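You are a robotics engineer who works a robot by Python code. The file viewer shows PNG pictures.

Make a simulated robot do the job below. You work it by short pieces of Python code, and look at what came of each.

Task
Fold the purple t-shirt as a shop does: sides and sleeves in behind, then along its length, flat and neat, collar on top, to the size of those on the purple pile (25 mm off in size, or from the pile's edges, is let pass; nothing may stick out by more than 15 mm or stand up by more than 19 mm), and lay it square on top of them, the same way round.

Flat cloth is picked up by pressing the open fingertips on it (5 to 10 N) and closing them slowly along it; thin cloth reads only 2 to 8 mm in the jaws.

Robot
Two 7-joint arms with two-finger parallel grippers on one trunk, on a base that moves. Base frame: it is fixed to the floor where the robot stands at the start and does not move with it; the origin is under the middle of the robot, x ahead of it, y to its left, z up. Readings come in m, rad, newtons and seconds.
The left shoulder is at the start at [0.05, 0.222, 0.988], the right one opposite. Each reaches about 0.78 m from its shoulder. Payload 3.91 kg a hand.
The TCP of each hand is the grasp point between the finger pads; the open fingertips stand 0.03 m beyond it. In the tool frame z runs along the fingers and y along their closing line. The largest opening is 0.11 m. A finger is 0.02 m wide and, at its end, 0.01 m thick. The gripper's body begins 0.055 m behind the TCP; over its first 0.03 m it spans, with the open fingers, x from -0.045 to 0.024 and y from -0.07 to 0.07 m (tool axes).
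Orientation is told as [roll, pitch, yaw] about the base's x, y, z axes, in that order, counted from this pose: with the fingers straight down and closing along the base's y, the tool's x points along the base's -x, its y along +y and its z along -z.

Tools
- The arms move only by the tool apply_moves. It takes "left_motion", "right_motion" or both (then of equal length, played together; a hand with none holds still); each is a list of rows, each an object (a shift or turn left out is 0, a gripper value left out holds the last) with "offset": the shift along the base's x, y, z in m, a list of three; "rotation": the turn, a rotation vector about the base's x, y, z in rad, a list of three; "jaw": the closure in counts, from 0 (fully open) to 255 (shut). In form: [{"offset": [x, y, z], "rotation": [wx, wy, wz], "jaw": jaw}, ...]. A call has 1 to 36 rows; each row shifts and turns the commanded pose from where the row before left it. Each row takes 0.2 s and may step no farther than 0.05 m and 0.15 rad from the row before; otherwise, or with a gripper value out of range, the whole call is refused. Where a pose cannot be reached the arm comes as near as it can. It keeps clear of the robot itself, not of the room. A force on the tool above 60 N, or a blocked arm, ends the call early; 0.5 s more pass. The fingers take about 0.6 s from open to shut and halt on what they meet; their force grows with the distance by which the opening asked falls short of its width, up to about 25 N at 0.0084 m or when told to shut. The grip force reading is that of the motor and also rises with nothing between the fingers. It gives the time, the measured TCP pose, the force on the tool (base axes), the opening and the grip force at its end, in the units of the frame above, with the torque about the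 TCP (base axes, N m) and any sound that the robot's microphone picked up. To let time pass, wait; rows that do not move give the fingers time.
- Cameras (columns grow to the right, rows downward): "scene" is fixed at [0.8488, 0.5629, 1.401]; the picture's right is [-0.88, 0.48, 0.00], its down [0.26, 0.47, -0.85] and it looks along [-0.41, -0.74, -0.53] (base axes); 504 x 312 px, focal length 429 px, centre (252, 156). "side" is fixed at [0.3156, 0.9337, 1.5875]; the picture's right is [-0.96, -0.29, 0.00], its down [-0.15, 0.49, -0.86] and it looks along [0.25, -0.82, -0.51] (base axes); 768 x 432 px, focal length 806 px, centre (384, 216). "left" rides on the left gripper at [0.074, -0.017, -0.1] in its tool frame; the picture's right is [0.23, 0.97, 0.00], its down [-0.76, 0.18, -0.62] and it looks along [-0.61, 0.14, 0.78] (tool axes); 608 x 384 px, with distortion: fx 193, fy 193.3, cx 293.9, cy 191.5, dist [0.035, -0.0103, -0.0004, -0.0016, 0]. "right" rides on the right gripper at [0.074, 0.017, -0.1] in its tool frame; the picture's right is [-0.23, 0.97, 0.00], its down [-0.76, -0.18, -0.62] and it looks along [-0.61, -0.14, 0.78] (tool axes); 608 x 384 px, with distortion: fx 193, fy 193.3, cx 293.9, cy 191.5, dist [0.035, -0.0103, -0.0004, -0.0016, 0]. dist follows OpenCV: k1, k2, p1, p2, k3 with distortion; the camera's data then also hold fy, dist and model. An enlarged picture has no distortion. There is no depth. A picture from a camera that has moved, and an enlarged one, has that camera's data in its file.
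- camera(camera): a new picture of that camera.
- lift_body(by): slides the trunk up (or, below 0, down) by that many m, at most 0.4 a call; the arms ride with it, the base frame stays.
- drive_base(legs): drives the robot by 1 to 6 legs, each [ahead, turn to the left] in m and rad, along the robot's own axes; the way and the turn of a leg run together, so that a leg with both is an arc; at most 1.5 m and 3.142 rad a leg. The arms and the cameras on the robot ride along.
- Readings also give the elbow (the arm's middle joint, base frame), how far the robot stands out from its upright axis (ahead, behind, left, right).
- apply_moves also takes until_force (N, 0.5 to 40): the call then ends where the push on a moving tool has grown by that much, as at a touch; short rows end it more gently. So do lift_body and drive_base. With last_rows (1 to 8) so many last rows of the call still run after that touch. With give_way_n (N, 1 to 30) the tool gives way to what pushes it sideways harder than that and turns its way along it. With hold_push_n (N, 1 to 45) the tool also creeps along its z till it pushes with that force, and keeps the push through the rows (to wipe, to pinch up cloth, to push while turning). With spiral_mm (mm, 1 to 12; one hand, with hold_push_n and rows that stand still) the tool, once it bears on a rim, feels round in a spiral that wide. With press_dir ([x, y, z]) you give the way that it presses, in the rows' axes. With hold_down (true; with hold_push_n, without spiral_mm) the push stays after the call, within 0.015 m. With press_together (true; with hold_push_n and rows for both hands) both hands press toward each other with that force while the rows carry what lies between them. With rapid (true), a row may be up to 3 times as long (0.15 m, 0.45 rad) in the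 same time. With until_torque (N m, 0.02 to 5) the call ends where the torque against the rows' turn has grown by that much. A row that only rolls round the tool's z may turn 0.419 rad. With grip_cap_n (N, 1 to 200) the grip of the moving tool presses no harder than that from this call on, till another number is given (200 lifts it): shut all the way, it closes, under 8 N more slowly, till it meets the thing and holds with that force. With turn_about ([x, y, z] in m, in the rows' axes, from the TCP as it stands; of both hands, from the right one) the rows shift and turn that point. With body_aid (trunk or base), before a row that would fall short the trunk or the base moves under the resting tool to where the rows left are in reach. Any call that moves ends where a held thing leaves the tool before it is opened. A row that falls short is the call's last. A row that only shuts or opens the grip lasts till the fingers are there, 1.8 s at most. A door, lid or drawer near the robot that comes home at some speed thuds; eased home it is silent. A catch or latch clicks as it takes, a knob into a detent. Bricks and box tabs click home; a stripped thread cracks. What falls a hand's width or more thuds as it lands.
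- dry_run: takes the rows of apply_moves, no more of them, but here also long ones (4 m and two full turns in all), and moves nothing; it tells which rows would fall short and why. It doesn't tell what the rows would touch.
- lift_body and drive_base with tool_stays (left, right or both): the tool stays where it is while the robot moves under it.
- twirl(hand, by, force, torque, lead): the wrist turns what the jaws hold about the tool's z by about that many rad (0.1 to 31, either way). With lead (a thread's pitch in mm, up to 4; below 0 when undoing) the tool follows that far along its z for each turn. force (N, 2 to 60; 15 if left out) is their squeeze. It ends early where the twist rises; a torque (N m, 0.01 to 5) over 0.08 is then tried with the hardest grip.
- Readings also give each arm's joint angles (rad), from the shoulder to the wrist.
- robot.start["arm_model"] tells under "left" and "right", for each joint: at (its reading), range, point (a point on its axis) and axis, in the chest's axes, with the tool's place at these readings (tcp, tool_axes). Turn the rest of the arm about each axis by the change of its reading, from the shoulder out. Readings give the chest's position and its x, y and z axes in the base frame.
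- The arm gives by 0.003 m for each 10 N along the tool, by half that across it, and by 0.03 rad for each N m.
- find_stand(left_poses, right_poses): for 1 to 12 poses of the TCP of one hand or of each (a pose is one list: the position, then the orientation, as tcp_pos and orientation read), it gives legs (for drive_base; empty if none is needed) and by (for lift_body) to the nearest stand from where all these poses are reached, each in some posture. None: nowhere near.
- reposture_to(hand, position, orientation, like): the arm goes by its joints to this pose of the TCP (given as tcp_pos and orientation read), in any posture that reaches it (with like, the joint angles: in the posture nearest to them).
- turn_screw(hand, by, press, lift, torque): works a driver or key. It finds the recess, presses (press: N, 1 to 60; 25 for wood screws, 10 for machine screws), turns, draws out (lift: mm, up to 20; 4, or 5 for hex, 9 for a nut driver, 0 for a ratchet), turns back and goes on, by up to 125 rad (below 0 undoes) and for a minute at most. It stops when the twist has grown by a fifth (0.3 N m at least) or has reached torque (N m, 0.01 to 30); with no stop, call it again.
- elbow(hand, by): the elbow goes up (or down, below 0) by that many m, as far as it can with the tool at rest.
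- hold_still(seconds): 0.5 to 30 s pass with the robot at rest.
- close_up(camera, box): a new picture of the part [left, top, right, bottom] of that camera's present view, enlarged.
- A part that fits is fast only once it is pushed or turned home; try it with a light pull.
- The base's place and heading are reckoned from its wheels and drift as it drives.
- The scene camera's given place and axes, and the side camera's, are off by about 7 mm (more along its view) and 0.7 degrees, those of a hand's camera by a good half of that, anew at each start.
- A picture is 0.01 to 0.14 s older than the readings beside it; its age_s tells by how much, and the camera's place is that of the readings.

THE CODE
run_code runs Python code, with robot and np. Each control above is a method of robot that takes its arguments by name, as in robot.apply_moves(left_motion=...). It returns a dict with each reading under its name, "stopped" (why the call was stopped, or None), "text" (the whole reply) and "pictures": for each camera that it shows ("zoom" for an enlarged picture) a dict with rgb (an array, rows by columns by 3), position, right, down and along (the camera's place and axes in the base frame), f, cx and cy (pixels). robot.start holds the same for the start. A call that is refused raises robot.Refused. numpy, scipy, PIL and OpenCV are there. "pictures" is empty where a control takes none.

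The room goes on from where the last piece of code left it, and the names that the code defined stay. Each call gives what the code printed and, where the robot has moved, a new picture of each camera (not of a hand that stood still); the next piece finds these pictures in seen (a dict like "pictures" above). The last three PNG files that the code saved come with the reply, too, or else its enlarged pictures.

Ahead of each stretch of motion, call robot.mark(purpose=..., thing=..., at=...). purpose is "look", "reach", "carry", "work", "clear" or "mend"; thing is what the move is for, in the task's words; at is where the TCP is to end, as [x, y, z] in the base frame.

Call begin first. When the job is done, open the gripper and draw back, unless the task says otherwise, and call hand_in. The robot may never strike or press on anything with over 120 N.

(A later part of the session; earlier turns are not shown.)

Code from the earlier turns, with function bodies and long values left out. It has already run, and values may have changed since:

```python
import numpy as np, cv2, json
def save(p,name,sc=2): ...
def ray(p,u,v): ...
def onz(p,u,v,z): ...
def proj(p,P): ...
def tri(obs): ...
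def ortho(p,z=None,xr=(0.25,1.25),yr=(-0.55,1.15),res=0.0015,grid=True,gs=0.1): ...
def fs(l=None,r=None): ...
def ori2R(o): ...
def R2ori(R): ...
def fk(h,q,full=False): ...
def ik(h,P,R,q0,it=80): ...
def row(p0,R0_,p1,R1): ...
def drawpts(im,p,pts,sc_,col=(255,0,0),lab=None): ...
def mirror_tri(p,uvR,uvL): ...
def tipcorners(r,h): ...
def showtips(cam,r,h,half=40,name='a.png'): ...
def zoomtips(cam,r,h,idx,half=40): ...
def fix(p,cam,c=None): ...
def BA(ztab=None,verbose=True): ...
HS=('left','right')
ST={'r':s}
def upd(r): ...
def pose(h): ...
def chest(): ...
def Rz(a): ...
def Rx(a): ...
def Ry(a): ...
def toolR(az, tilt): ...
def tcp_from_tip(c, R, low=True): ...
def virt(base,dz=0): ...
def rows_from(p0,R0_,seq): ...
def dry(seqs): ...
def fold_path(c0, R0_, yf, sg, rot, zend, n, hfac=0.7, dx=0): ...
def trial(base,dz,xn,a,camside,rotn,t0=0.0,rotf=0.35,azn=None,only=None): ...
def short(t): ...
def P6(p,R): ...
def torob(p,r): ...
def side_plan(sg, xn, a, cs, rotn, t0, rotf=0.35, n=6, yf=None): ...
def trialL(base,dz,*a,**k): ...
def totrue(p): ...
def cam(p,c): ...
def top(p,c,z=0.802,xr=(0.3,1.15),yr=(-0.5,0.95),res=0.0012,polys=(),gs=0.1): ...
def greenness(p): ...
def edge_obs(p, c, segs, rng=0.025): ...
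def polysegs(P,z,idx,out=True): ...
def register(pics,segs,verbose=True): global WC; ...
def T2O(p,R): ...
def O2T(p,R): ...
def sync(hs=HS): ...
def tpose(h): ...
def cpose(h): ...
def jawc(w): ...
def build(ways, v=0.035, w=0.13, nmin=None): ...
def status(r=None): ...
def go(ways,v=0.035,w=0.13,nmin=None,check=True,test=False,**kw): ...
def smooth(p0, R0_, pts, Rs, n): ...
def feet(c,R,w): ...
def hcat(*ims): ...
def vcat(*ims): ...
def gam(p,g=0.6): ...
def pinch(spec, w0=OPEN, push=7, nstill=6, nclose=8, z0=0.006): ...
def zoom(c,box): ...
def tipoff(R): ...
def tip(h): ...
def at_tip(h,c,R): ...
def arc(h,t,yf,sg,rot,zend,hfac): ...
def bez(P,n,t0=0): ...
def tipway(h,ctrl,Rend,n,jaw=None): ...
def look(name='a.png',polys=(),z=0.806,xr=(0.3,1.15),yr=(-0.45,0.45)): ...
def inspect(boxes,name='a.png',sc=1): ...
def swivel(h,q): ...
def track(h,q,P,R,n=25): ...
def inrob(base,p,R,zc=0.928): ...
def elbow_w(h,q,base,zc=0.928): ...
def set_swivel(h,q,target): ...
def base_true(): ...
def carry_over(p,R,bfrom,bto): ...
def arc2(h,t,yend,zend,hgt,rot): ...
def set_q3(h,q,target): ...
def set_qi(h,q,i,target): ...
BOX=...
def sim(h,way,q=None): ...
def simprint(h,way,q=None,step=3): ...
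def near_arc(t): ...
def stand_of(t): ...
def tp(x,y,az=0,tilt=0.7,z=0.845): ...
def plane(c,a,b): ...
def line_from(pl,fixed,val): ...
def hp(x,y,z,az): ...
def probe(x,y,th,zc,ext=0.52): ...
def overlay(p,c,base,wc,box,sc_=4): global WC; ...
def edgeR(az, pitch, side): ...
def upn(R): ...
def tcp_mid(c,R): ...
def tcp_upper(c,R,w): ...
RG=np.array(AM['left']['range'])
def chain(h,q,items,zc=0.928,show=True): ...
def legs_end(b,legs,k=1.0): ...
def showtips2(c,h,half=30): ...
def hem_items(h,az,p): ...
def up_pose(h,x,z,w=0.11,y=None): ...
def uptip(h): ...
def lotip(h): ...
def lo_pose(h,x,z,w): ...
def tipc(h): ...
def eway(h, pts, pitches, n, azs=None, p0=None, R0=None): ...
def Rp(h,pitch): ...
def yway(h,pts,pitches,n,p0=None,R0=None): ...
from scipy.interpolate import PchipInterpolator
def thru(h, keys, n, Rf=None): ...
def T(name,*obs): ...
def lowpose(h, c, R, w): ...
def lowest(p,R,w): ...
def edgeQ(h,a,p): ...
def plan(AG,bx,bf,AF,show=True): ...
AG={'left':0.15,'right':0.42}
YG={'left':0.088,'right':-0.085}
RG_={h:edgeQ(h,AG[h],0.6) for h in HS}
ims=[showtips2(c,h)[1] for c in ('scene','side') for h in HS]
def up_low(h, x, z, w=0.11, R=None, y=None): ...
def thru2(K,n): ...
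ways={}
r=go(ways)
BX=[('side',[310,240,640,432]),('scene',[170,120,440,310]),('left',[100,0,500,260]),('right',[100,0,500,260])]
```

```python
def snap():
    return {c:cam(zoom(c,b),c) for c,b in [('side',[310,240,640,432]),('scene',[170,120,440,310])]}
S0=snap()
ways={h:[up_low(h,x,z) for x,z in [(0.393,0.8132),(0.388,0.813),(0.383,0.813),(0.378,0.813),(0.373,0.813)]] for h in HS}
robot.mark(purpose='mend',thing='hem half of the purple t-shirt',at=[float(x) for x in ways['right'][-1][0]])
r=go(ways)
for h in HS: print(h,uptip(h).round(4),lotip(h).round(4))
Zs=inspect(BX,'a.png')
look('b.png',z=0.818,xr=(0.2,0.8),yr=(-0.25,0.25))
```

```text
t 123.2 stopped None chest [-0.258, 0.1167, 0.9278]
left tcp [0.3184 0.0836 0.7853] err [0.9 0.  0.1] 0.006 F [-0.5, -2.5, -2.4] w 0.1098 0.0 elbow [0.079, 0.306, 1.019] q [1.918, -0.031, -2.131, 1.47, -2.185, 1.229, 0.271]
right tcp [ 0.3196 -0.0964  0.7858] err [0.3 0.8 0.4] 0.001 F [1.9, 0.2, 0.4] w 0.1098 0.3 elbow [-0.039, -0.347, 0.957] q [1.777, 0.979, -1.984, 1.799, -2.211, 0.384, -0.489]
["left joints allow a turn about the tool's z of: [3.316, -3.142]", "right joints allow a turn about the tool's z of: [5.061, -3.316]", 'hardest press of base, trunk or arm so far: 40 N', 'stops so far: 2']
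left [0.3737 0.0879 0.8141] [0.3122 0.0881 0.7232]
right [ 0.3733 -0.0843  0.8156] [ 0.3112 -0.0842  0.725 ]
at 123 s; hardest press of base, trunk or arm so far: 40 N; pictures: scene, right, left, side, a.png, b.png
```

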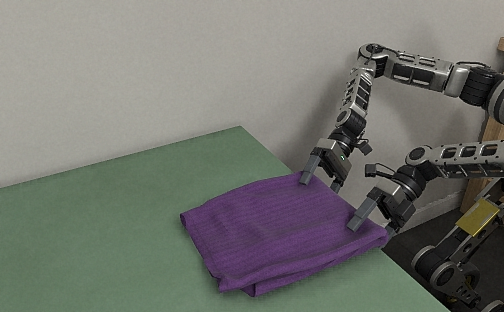

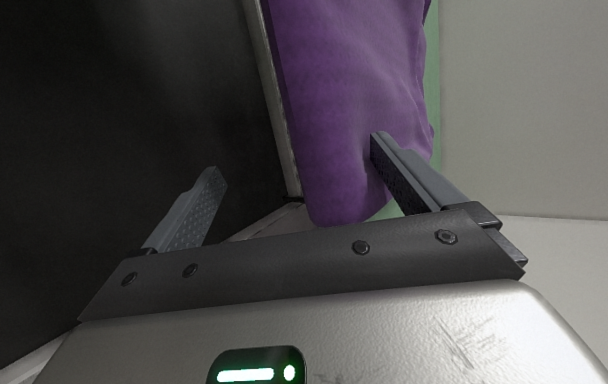

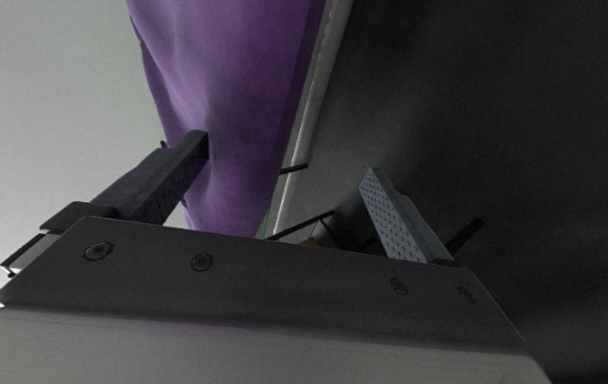

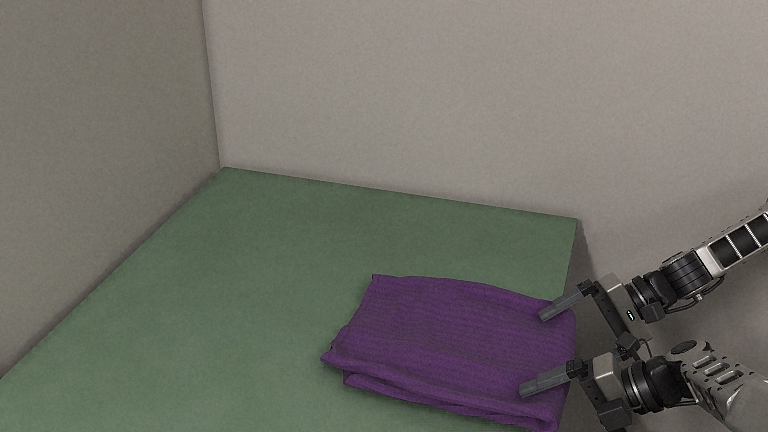

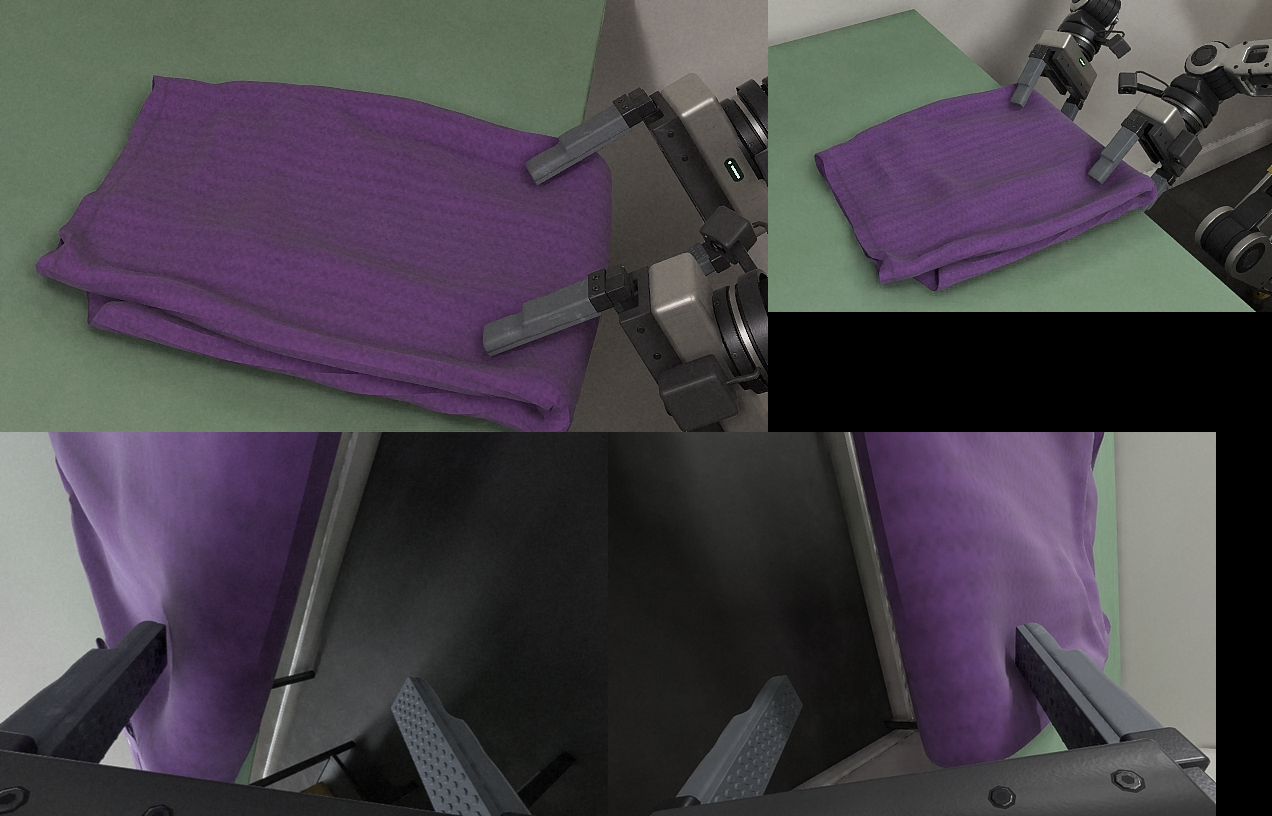

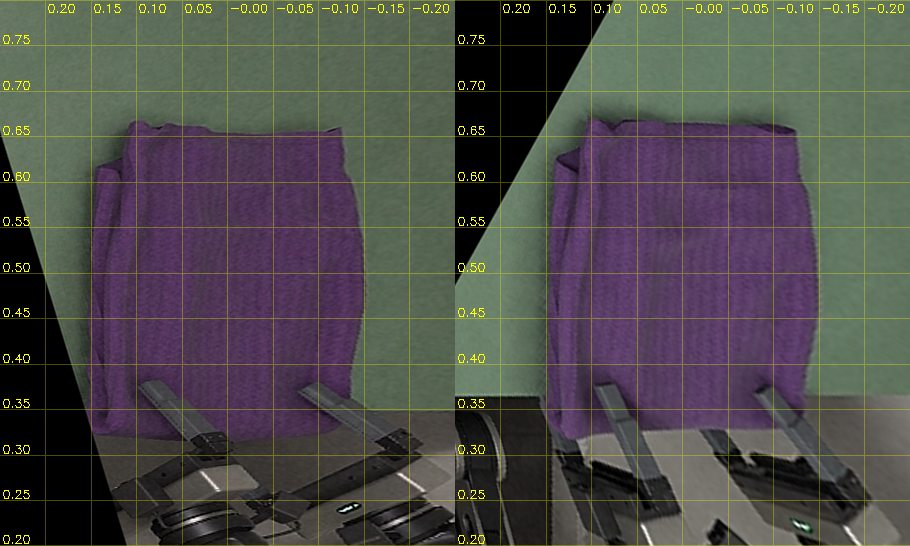

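```python
ways={h:[up_low(h,x,z) for x,z in [(0.373,0.8095),(0.369,0.8088),(0.364,0.8088),(0.3585,0.8088)]] for h in HS}
robot.mark(purpose='work',thing='slide the fold of the purple t-shirt over the edge',at=[float(x) for x in ways['right'][-1][0]])
r=go(ways)
for h in HS: print(h,uptip(h).round(4),lotip(h).round(4))
Zs=inspect(BX,'a.png')
look('b.png',z=0.818,xr=(0.2,0.8),yr=(-0.25,0.25))
```

```text
t 124.5 stopped None chest [-0.2581, 0.1167, 0.9268]
left tcp [0.304  0.084  0.7811] err [1.1 0.5 0.1] 0.006 F [-0.5, -0.9, 0.0] w 0.1098 1.2 elbow [0.077, 0.305, 1.023] q [1.939, -0.033, -2.145, 1.531, -2.185, 1.248, 0.325]
right tcp [ 0.3053 -0.097   0.7817] err [0.5 0.2 0.5] 0.003 F [0.9, 1.0, 1.5] w 0.1098 0.6 elbow [-0.048, -0.353, 0.954] q [1.777, 1.016, -1.991, 1.862, -2.286, 0.398, -0.424]
["left joints allow a turn about the tool's z of: [3.491, -3.142]", "right joints allow a turn about the tool's z of: [5.061, -3.316]", 'hardest press of base, trunk or arm so far: 40 N', 'stops so far: 2']
left [0.3594 0.0883 0.8099] [0.2979 0.0885 0.719 ]
right [ 0.3589 -0.0847  0.8116] [ 0.2971 -0.0849  0.7209]
at 125 s; hardest press of base, trunk or arm so far: 40 N; pictures: scene, right, left, side, a.png, b.png
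```

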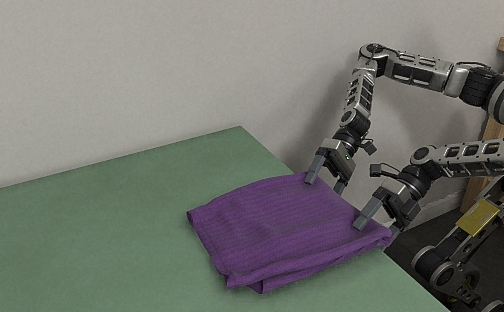

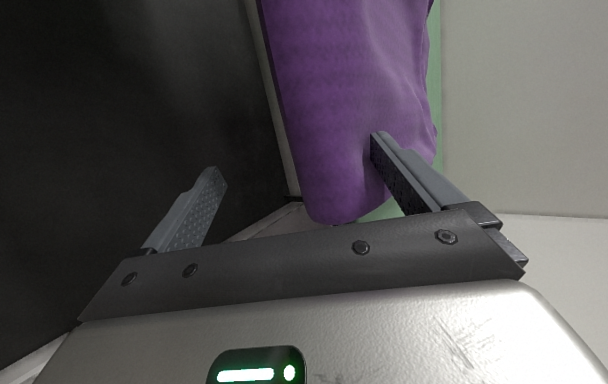

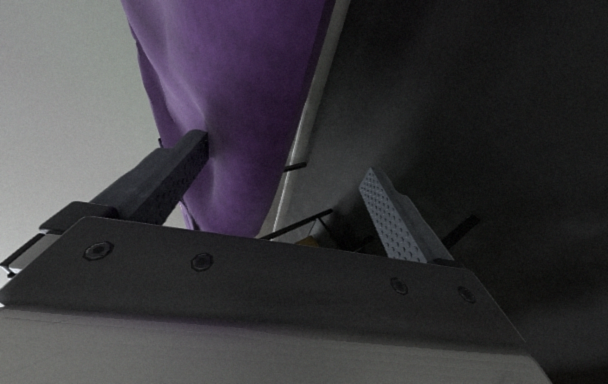

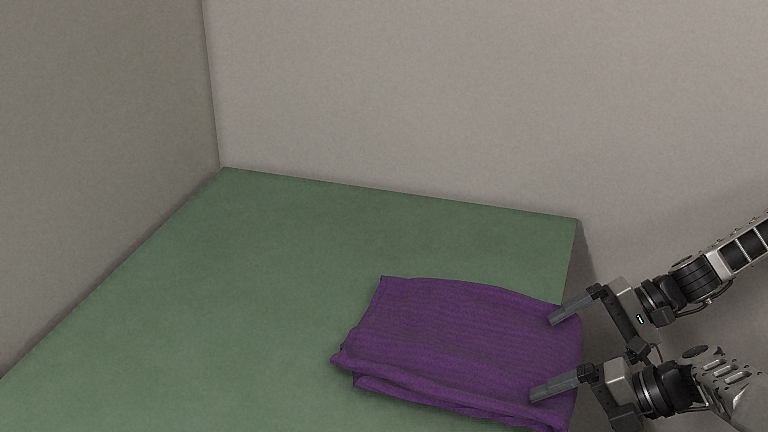

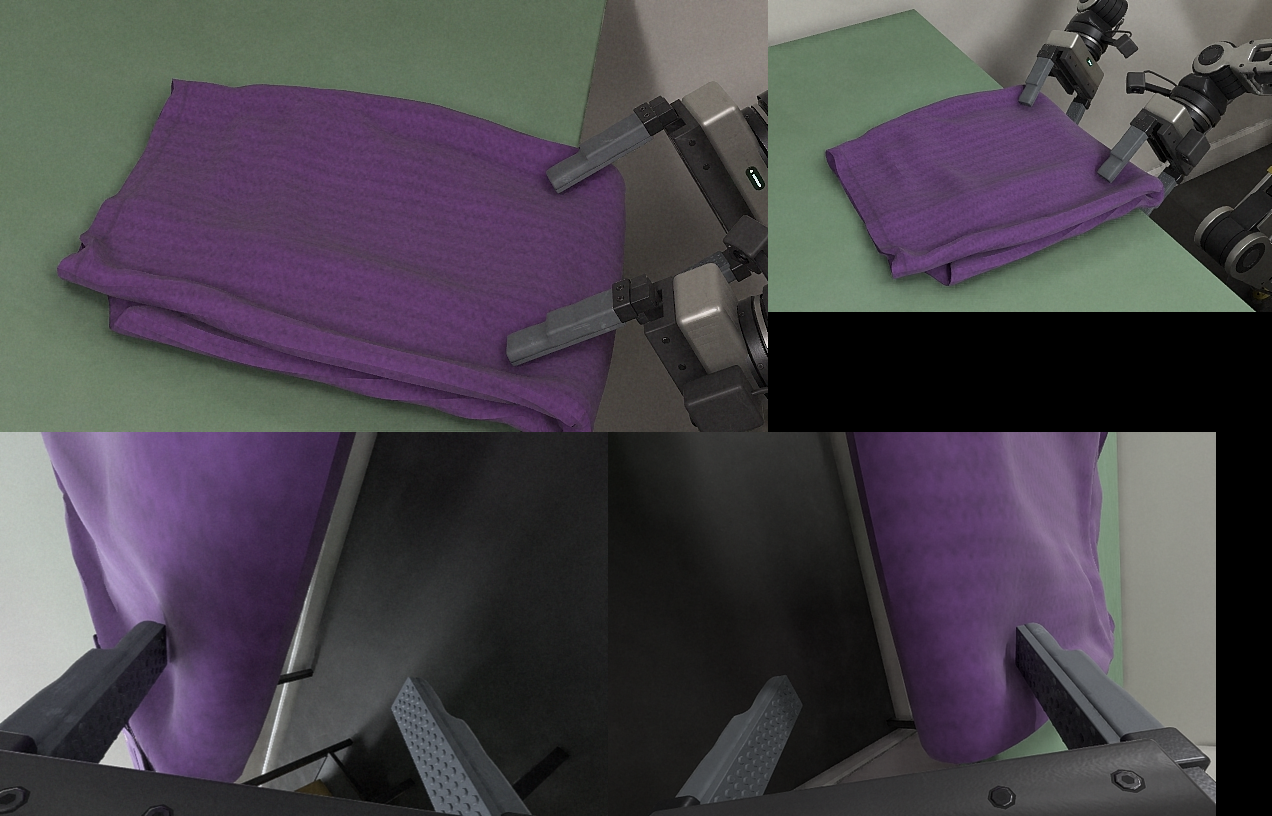

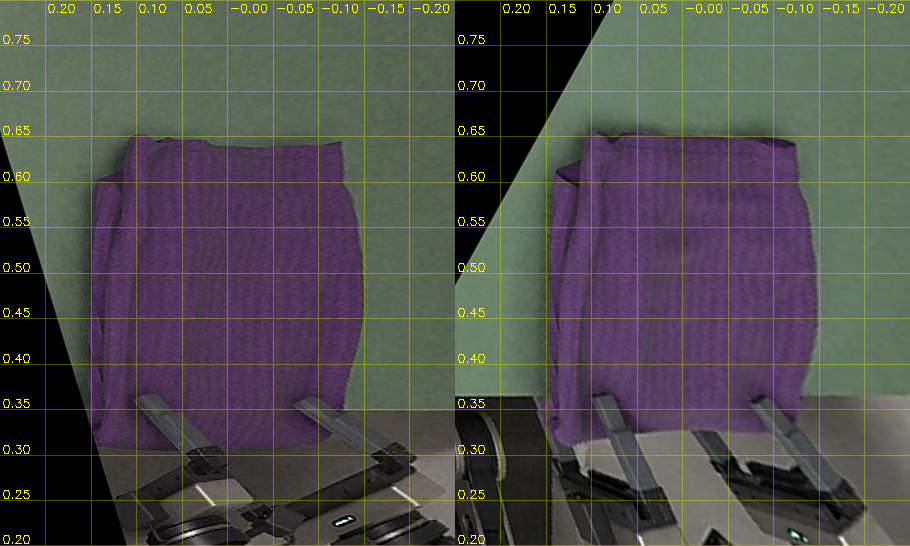

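```python
YG={'left':0.092,'right':-0.080}
key=np.array([[0.11,0.322,0.741],[0.09,0.336,0.757],[0.065,0.339,0.772],[0.04,0.339,0.786],[0.02,0.339,0.795],[0.011,0.339,0.798]])
ways={}
for h in HS:
    R=RG_[h];y0=lotip(h)[1];L=[]
    for x,z,f in [(0.298,0.731,0.1),(0.308,0.738,0.5)]:
        L.append((*lowpose(h,[x,y0+(YG[h]-y0)*f,z],R,0.11),0))
    for w in [0.11,0.101,0.092,0.083,0.074,0.065,0.056,0.047,0.038,0.029,0.02,0.0,0.0,0.0]:
        wc=max(w,0.011);x=np.interp(-wc,-key[:,0],key[:,1]);z=np.interp(-wc,-key[:,0],key[:,2])
        L.append((*lowpose(h,[x,YG[h],z],R,wc),jawc(w)))
    ways[h]=L
robot.mark(purpose='reach',thing='fold of the purple t-shirt',at=[float(x) for x in ways['right'][-1][0]])
r=go(ways)
for h in HS: print(h,uptip(h).round(4),lotip(h).round(4))
Zs=inspect(BX,'a.png')
```

```text
t 128.7 stopped None chest [-0.2586, 0.1168, 0.9269]
left tcp [0.3188 0.0879 0.823 ] err [1.2 0.3 3.7] 0.012 F [-0.5, -1.3, 4.5] w 0.009 24.8 elbow [0.072, 0.314, 1.04] q [1.993, -0.002, -2.096, 1.489, -2.124, 1.237, 0.213]
right tcp [ 0.3206 -0.0917  0.8235] err [1.1 0.5 5.5] 0.016 F [2.6, 2.7, 5.6] w 0.0119 24.2 elbow [-0.041, -0.346, 0.976] q [1.89, 0.972, -2.014, 1.81, -2.072, 0.407, -0.565]
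["left joints allow a turn about the tool's z of: [3.316, -3.316]", "right joints allow a turn about the tool's z of: [3.84, -3.316]", 'hardest press of base, trunk or arm so far: 40 N', 'stops so far: 2']
left [0.346  0.0923 0.8103] [0.341  0.0923 0.8028]
right [ 0.3466 -0.0793  0.8134] [ 0.3401 -0.0793  0.8035]
at 129 s; hardest press of base, trunk or arm so far: 40 N; pictures: scene, right, left, side, a.png
```

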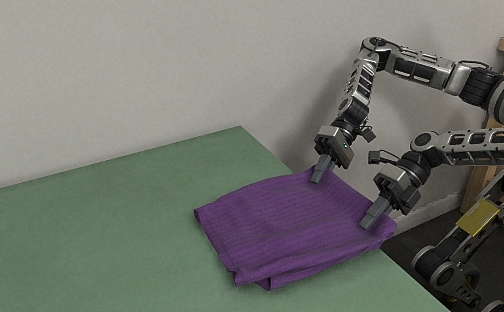

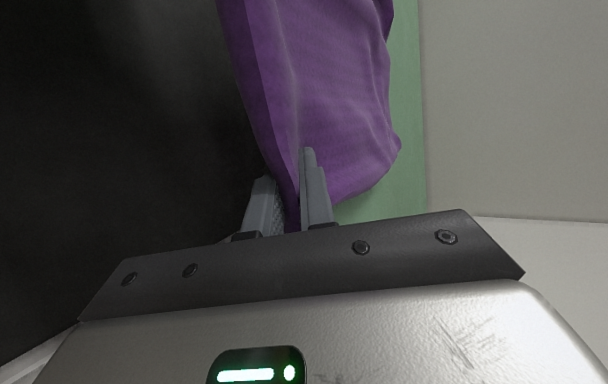

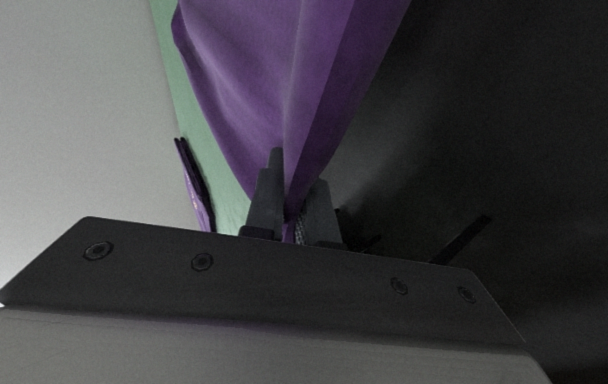

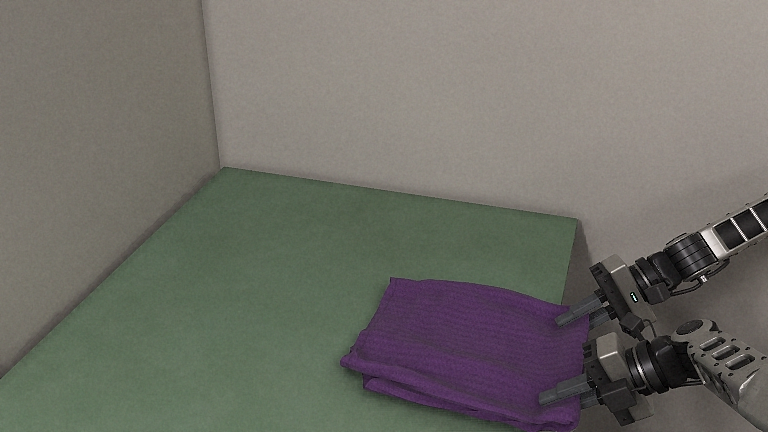

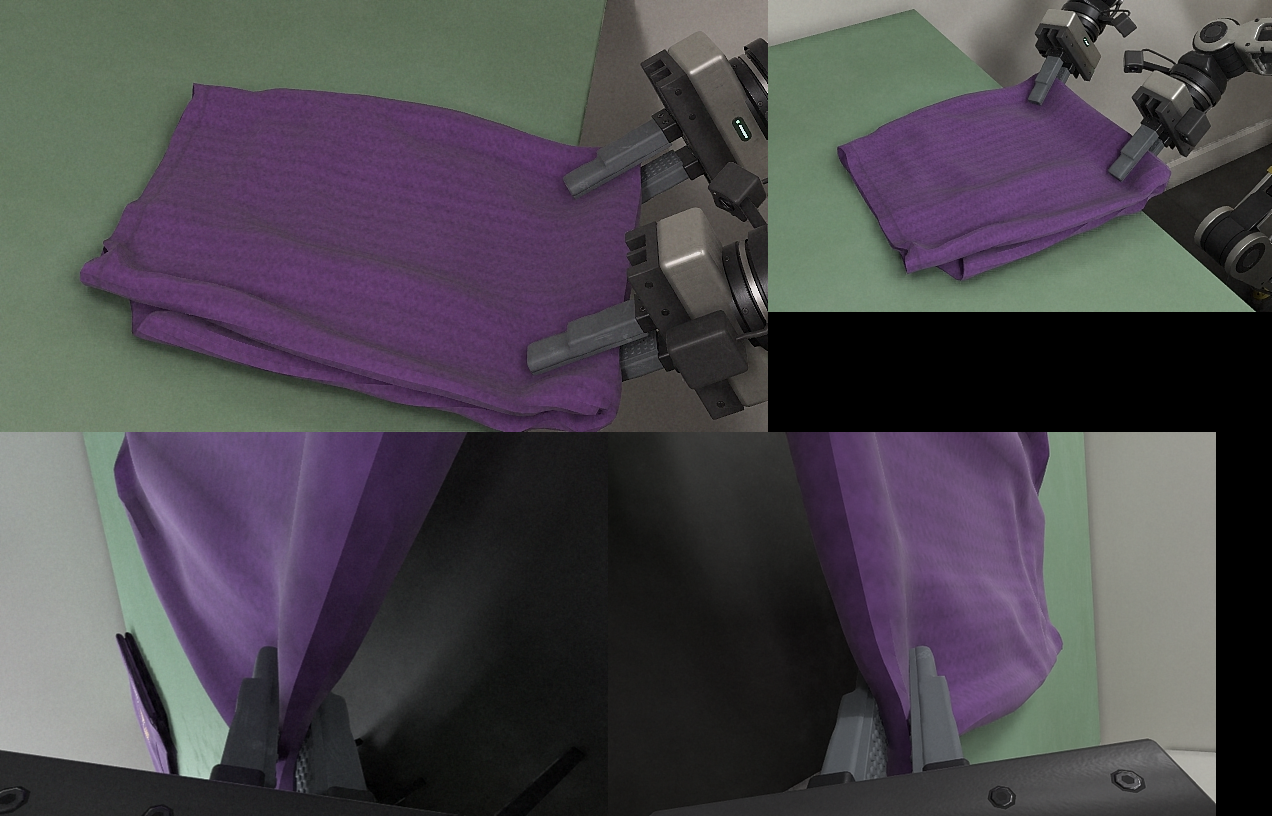

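```python
b,zc=base_true()
DY={'left':0.086,'right':-0.086}
def lay_items(h,bf,af,pe=0.45,yc=0.603):
    def it(n,bb,x,y,z,a,pt): R=edgeQ(h,a,pt);return (n,bb,tcp_mid([x,y,z],R),R)
    y=yc+DY[h]
    return [it('over',bf,0.585,y-0.01,1.15,af,0.55),it('touch',bf,0.62,y-0.008,1.095,af,0.55),it('m1',bf,0.70,y-0.005,1.02,af,0.52),it('m2',bf,0.80,y-0.002,0.93,af,0.48),it('end',bf,0.865,y,0.88,af,pe),it('flip',bf,0.89,y,0.93,af,pe-0.15)]
def ev(bf,AF,show=False):
    out=[]
    for h in HS:
        def it(n,bb,x,y,z,a,pt): R=edgeQ(h,a,pt);return (n,bb,tcp_mid([x,y,z],R),R)
        L=[it('lift',b,0.35,YG[h],1.10,AG[h],0.6)]+lay_items(h,bf,AF[h])
        q=np.array(ST['r'][h+'_joint angles']);mm=[]
        if show: print(h);chain(h,q,L)
        for name,base,p,R in L:
            q,e=track(h,q,*inrob(base,p,R,zc),n=10);m=np.minimum(q-RG[:,0],RG[:,1]-q);mm.append((m.min(),int(m.argmin())+1,name,e))
        w=min(mm);out.append('%s marg %.2f j%d %s emax %.3f'%(h,w[0],w[1],w[2],max(x[3] for x in mm)))
    return out
for bf in [(0.235,0.12,0.42),(0.235,0.125,0.5),(0.235,0.13,0.58)]:
    for AF in [{'left':0.3,'right':0.6},{'left':0.35,'right':0.8}]:
        print(bf,AF,ev(np.array(bf),AF))
```

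```text
(0.235, 0.12, 0.42) {'left': 0.3, 'right': 0.6} ['left marg 0.30 j2 lift emax 0.000', 'right marg 0.04 j2 over emax 0.000']
(0.235, 0.12, 0.42) {'left': 0.35, 'right': 0.8} ['left marg 0.30 j2 lift emax 0.000', 'right marg 0.18 j3 flip emax 0.000']
(0.235, 0.125, 0.5) {'left': 0.3, 'right': 0.6} ['left marg 0.10 j4 flip emax 0.004', 'right marg 0.13 j3 flip emax 0.000']
(0.235, 0.125, 0.5) {'left': 0.35, 'right': 0.8} ['left marg 0.10 j4 flip emax 0.002', 'right marg 0.25 j3 flip emax 0.000']
(0.235, 0.13, 0.58) {'left': 0.3, 'right': 0.6} ['left marg 0.03 j4 flip emax 0.037', 'right marg 0.13 j3 flip emax 0.000']
(0.235, 0.13, 0.58) {'left': 0.35, 'right': 0.8} ['left marg 0.11 j4 end emax 0.054', 'right marg 0.27 j3 flip emax 0.000']
at 129 s; hardest press of base, trunk or arm so far: 40 N; pictures: none, as the robot has not moved
```

```python
def qway(h,keys,n):
    # keys: x,y,z of the fingertips, azimuth, pitch
    K=np.array(keys,float);s=np.r_[0,np.cumsum(np.linalg.norm(np.diff(K[:,:3],axis=0),axis=1)+0.03*np.abs(np.diff(K[:,3:],axis=0)).sum(1))];f=PchipInterpolator(s/s[-1],K);out=[]
    for t in np.linspace(0,1,n+1)[1:]:
        k=f(0.6*t+0.4*(3*t*t-2*t**3));R=edgeQ(h,k[3],k[4]);out.append((tcp_mid(k[:3],R),R))
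    return out
def ctip(h):
    p,R=cpose(h);return p+0.03*R[:,2]
ways={}
for h in HS:
    c=ctip(h);y=YG[h];a=AG[h]
    ways[h]=qway(h,[(*c,a,0.6),(0.35,y,0.87,a,0.6),(0.365,y+0.008,0.99,a,0.58),(0.365,y+0.04,1.115,a,0.55)],20)
    simprint(h,ways[h],step=5)
robot.mark(purpose='carry',thing='folded purple t-shirt',at=[float(x) for x in ways['right'][-1][0]])
r=go(ways)
Zs=inspect([('side',[440,120,700,432]),('scene',[260,20,460,260]),('left',[200,0,608,260]),('right',[0,0,400,260])],'a.png')
```

```text
[ 2.09  0.02 -2.02  1.43 -2.    1.26  0.05] e0.0000 elbow [0.055 0.313 1.066] sw 37 rob [0.31 0.21 0.14]
   [ 2.19  0.03 -1.93  1.26 -1.87  1.28 -0.19] e0.0000 elbow [0.039 0.314 1.093] sw 35 rob [0.3  0.21 0.17]
   [ 2.28  0.02 -1.85  1.09 -1.78  1.33 -0.41] e0.0000 elbow [0.021 0.313 1.117] sw 34 rob [0.28 0.21 0.19]
   [ 2.34  0.01 -1.81  0.92 -1.73  1.36 -0.59] e0.0000 elbow [0.008 0.31  1.131] sw 32 rob [0.27 0.21 0.2 ]
   [ 2.04  0.94 -2.01  1.76 -1.75  0.5  -0.79] e0.0001 elbow [-0.042 -0.348  1.006] sw 13 rob [ 0.22 -0.45  0.08]
   [ 2.15  0.86 -1.91  1.6  -1.48  0.66 -0.99] e0.0001 elbow [-0.037 -0.331  1.035] sw 10 rob [ 0.23 -0.44  0.11]
   [ 2.24  0.75 -1.82  1.42 -1.34  0.82 -1.08] e0.0000 elbow [-0.03  -0.306  1.067] sw 8 rob [ 0.23 -0.41  0.14]
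   [ 2.3   0.61 -1.76  1.23 -1.26  0.93 -1.13] e0.0000 elbow [-0.022 -0.274  1.094] sw 8 rob [ 0.24 -0.38  0.17]
t 133.2 stopped None chest [-0.2579, 0.1168, 0.9275]
left tcp [0.3406 0.1281 1.1301] err [ 0.9  0.6 -0.4] 0.005 F [-2.0, -3.8, -4.4] w 0.0086 24.5 elbow [0.014, 0.318, 1.13] q [2.335, 0.012, -1.798, 0.923, -1.74, 1.372, -0.588]
right tcp [ 0.3423 -0.0509  1.1293] err [ 0.7  1.3 -0. ] 0.001 F [1.5, 2.5, -0.4] w 0.0112 22.3 elbow [-0.024, -0.265, 1.096] q [2.306, 0.611, -1.768, 1.232, -1.26, 0.927, -1.126]
["left joints allow a turn about the tool's z of: [2.269, -3.665]", "right joints allow a turn about the tool's z of: [4.538, -1.92]", 'hardest press of base, trunk or arm so far: 40 N', 'stops so far: 2']
at 134 s; hardest press of base, trunk or arm so far: 40 N; pictures: scene, right, left, side, a.png
```

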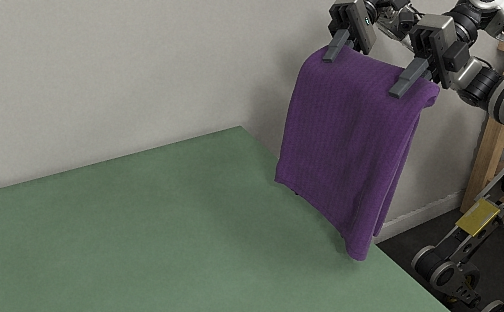

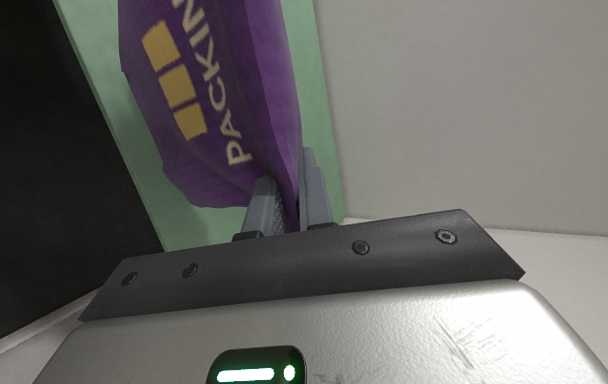

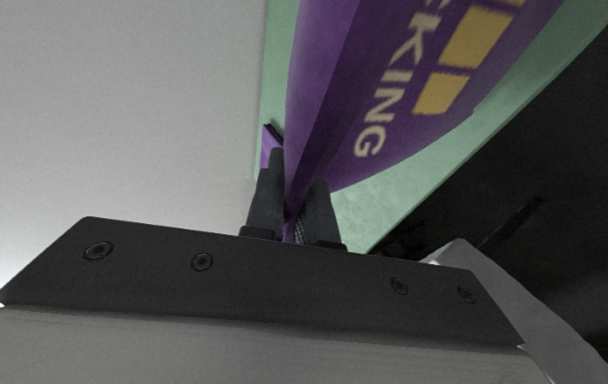

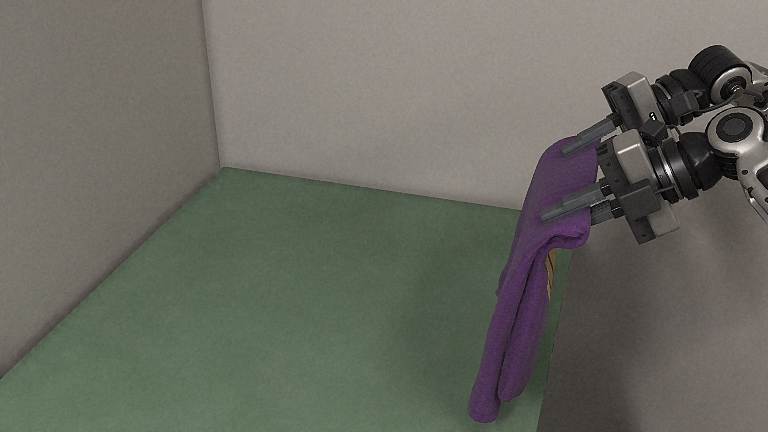

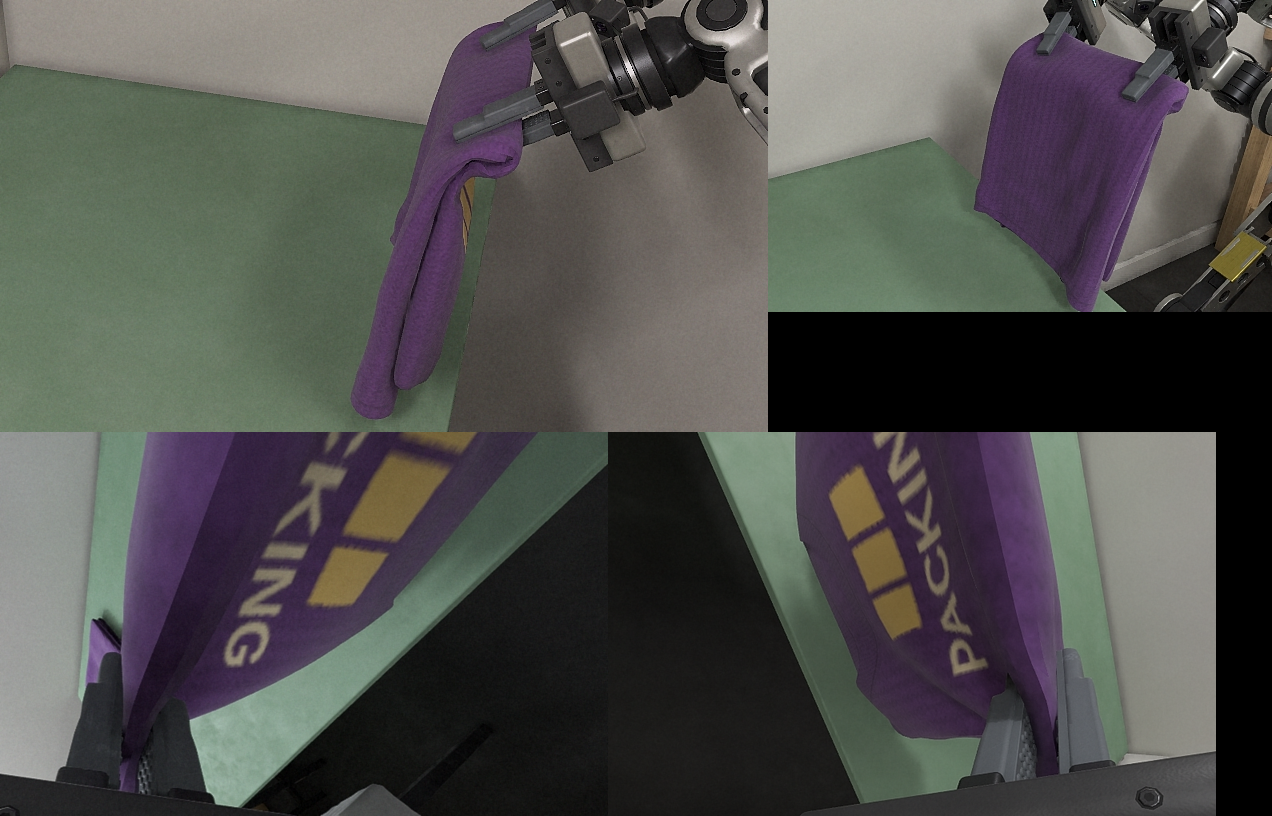

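```python
Zs=inspect([('side',[440,330,560,432]),('scene',[260,150,400,275]),('side',[480,130,620,300]),('right',[100,20,260,220])],'a.png')
for h in HS: print(h,tipc(h).round(4))
```

```text
left [0.3658 0.1327 1.1146]
right [ 0.3657 -0.0386  1.1149]
at 134 s; hardest press of base, trunk or arm so far: 40 N; pictures: a.png
```

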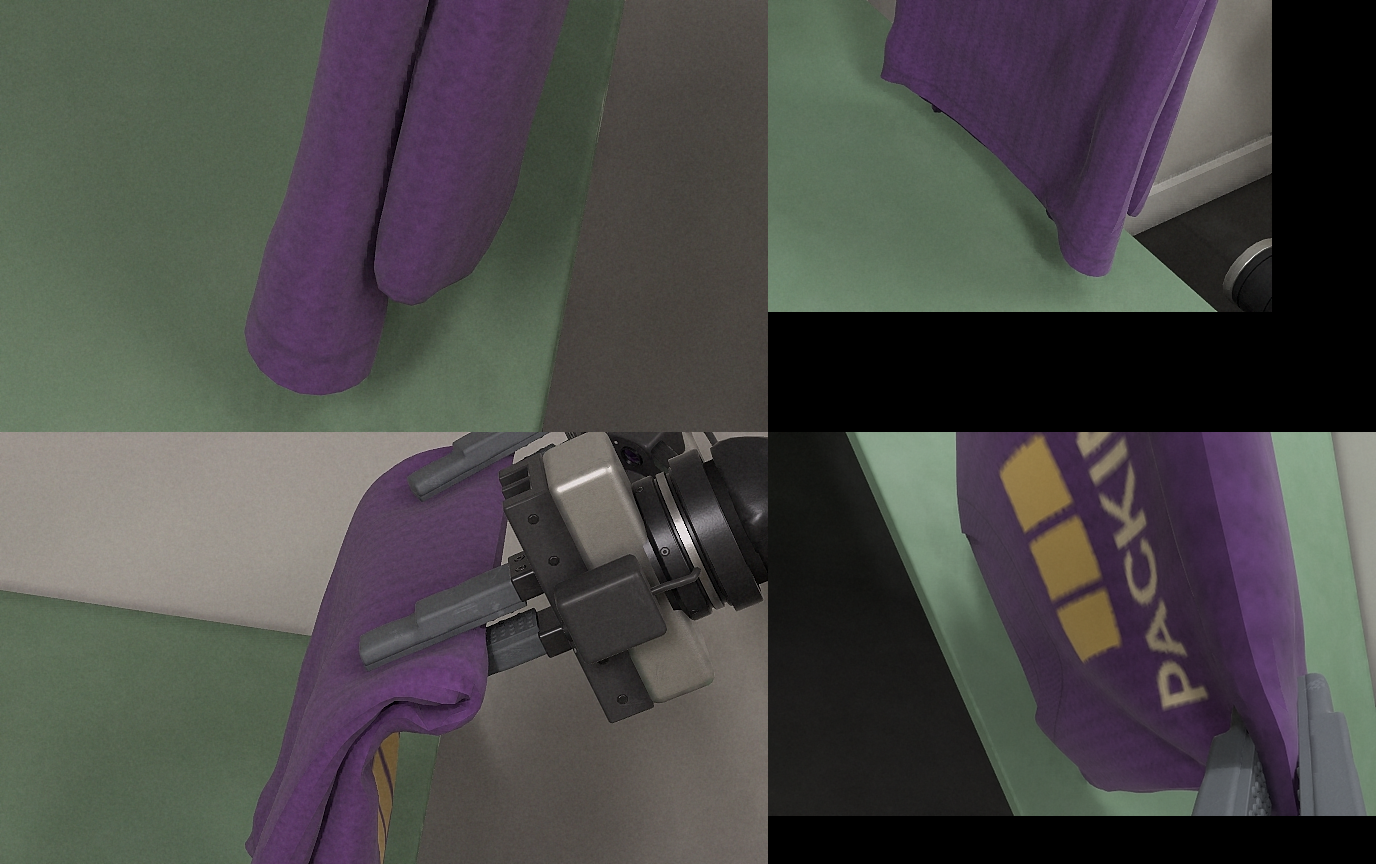

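```python
sd,sc_,sd2,rt=Zs
T('hem left',(sd,315,394),(sc_,1098-768,276))
T('left shoulder',(sd,412,303),(sc_,1135-768,215))
T('collar tip R',(sc_,936-768,111),(rt,1037-768,718-432))
T('collar tip L',(sc_,1050-768,215),(rt,964-768,533-432))
T('hem right',(sc_,882-768,76),(sd2,246,846-432))
def ony(c,u,v,ax,val):
    P=np.array(c['position']);d=onz(c,u,v,0.5)-P;return P+d*(val-P[ax])/d[ax]
print('shoulder R at x .385',ony(rt,1092-768,788-432,0,0.385),'at z .865',ony(rt,1092-768,788-432,2,0.865))
for y in (0.17,0.18): print('fold end',ony(sd2,484,700-432,1,y).round(3),'bend outer',ony(sd2,345,722-432,1,y).round(3),'bend inner',ony(sd2,378,742-432,1,y).round(3))
```

```text
hem left (array([0.41536978, 0.16372468, 0.81925004]), [array([-1.2,  2.9]), array([-0.2, -1.3])])
left shoulder (array([0.38850297, 0.163729  , 0.86543651]), [array([-0. ,  0.3]), array([-0. , -0.1])])
collar tip R (array([ 0.40072609, -0.03723101,  0.82126707]), [array([21. ,  7.8]), array([22.4, 10.7])])
collar tip L (array([0.39529852, 0.11262832, 0.82366718]), [array([24.3,  3.4]), array([26.3, 19.1])])
hem right (array([ 0.44634625, -0.0885773 ,  0.84943396]), [array([0.3, 1.7]), array([ 0.7, -2.2])])
shoulder R at x .385 [ 0.385      -0.08776058  0.88405948] at z .865 [ 0.39278703 -0.09142699  0.865     ]
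fold end [0.319 0.17  1.13 ] bend outer [0.375 0.17  1.109] bend inner [0.36  0.17  1.101]
fold end [0.319 0.18  1.136] bend outer [0.374 0.18  1.115] bend inner [0.359 0.18  1.107]
at 134 s; hardest press of base, trunk or arm so far: 40 N; pictures: none, as the robot has not moved
```

```python
b,zc=base_true()
legs=[[0.395,0.0],[0.105,0.47]]
E=legs_end(b,legs,0.97);bf=E[-1];print(b,bf)
AF={'left':0.30,'right':0.72}
def to_now(p,R,bf,b):
    Q=Rz(b[2]-bf[2]);return Q@(np.array(p)-[bf[0],bf[1],0])+[b[0],b[1],0],Q@R
ways={}
for h in HS:
    R=edgeQ(h,AF[h],0.55);c,R1=to_now([0.555,0.595+DY[h],1.16],R,bf,b);c0=ctip(h)
    W=smooth(c0,cpose(h)[1],[(c0+c)/2+[0.02,0.0,0.02],c],[R1],20)
    ways[h]=[(tcp_mid(c_,R_),R_) for c_,R_ in W];print(h,c.round(3));simprint(h,ways[h],step=5)
print([round(np.linalg.norm((a[0]+0.03*a[1][:,2])-(c[0]+0.03*c[1][:,2])),4) for a,c in zip(ways['left'],ways['right'])])
go(ways,test=True)
```

```text
[-0.26003324  0.10633253 -0.01005334] [0.23658069 0.12486448 0.44584666]
left [0.271 0.465 1.16 ]
   [ 2.39  0.3  -1.78  1.19 -1.73  1.34 -0.68] e0.0000 elbow [-0.007  0.394  1.138] sw 24 rob [0.25 0.29 0.21]
   [ 2.44  0.59 -1.75  1.36 -1.68  1.31 -0.88] e0.0000 elbow [-0.038  0.476  1.123] sw 12 rob [0.22 0.37 0.2 ]
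   [ 2.48  0.85 -1.71  1.42 -1.6   1.31 -1.17] e0.0000 elbow [-0.074  0.537  1.093] sw -4 rob [0.18 0.43 0.17]
   [ 2.51  1.03 -1.67  1.39 -1.51  1.34 -1.45] e0.0000 elbow [-0.103  0.571  1.064] sw -18 rob [0.15 0.47 0.14]
right [0.195 0.311 1.16 ]
   [ 2.41  0.49 -1.81  1.34 -1.36  0.9  -0.79] e0.0000 elbow [-0.028 -0.24   1.127] sw 19 rob [ 0.24 -0.34  0.2 ]
   [ 2.52  0.27 -1.83  1.35 -1.43  0.92 -0.44] e0.0000 elbow [-0.039 -0.179  1.162] sw 35 rob [ 0.22 -0.28  0.23]
   [ 2.62  0.01 -1.81  1.25 -1.44  0.99 -0.18] e0.0000 elbow [-0.059 -0.1    1.183] sw 50 rob [ 0.2  -0.2   0.26]
   [ 2.68 -0.25 -1.77  1.05 -1.4   1.08 -0.06] e0.0000 elbow [-0.083 -0.024  1.18 ] sw 60 rob [ 0.18 -0.13  0.25]
[np.float64(0.1713), np.float64(0.1707), np.float64(0.17), np.float64(0.1694), np.float64(0.1689), np.float64(0.1684), np.float64(0.1681), np.float64(0.1678), np.float64(0.1676), np.float64(0.1676), np.float64(0.1676), np.float64(0.1678), np.float64(0.1681), np.float64(0.1684), np.float64(0.1689), np.float64(0.1694), np.float64(0.17), np.float64(0.1707), np.float64(0.1713), np.float64(0.172)]
20 rows: every row is in reach
at 134 s; hardest press of base, trunk or arm so far: 40 N; pictures: scene, side
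```

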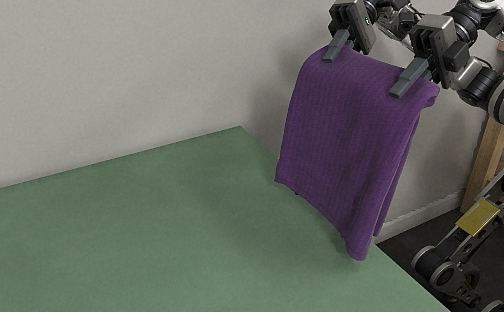

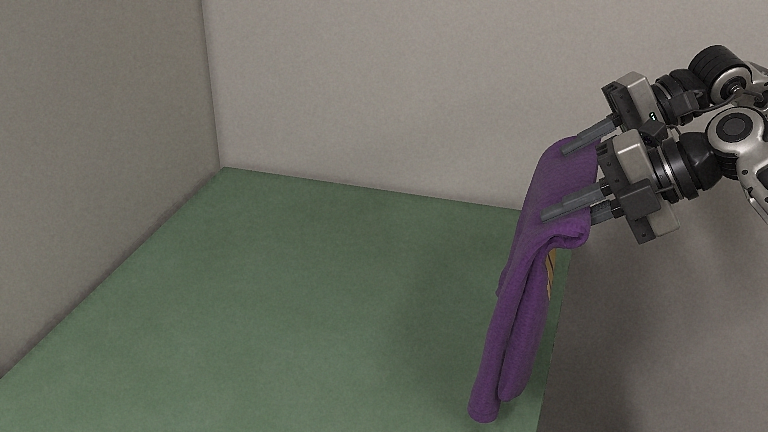

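```python
print(BOX)
pics={}
for k,v in list(globals().items()):
    if isinstance(v,dict) and 'rgb' in v and 'position' in v: pics[k]=v
    elif isinstance(v,dict):
        for kk,vv in v.items():
            if isinstance(vv,dict) and 'rgb' in vv: pics[k+'.'+str(kk)]=vv
for k,v in robot.start['pictures'].items(): pics['start.'+k]=v
for k,v in pics.items(): print(k,np.round(v['position'],2),np.round(v['along'],2),v['rgb'].shape)
import glob;print(glob.glob('*.png'))
```

```text
[[ 0.37  -0.134]
 [ 1.074 -0.134]
 [ 1.074  0.14 ]
 [ 0.37   0.14 ]]
Traceback (most recent call last):
  File "code114", line 6, in <module>
    for kk,vv in v.items():
                 ~~~~~~~^^
RuntimeError: dictionary changed size during iteration
at 134 s; hardest press of base, trunk or arm so far: 40 N; pictures: none, as the robot has not moved
```

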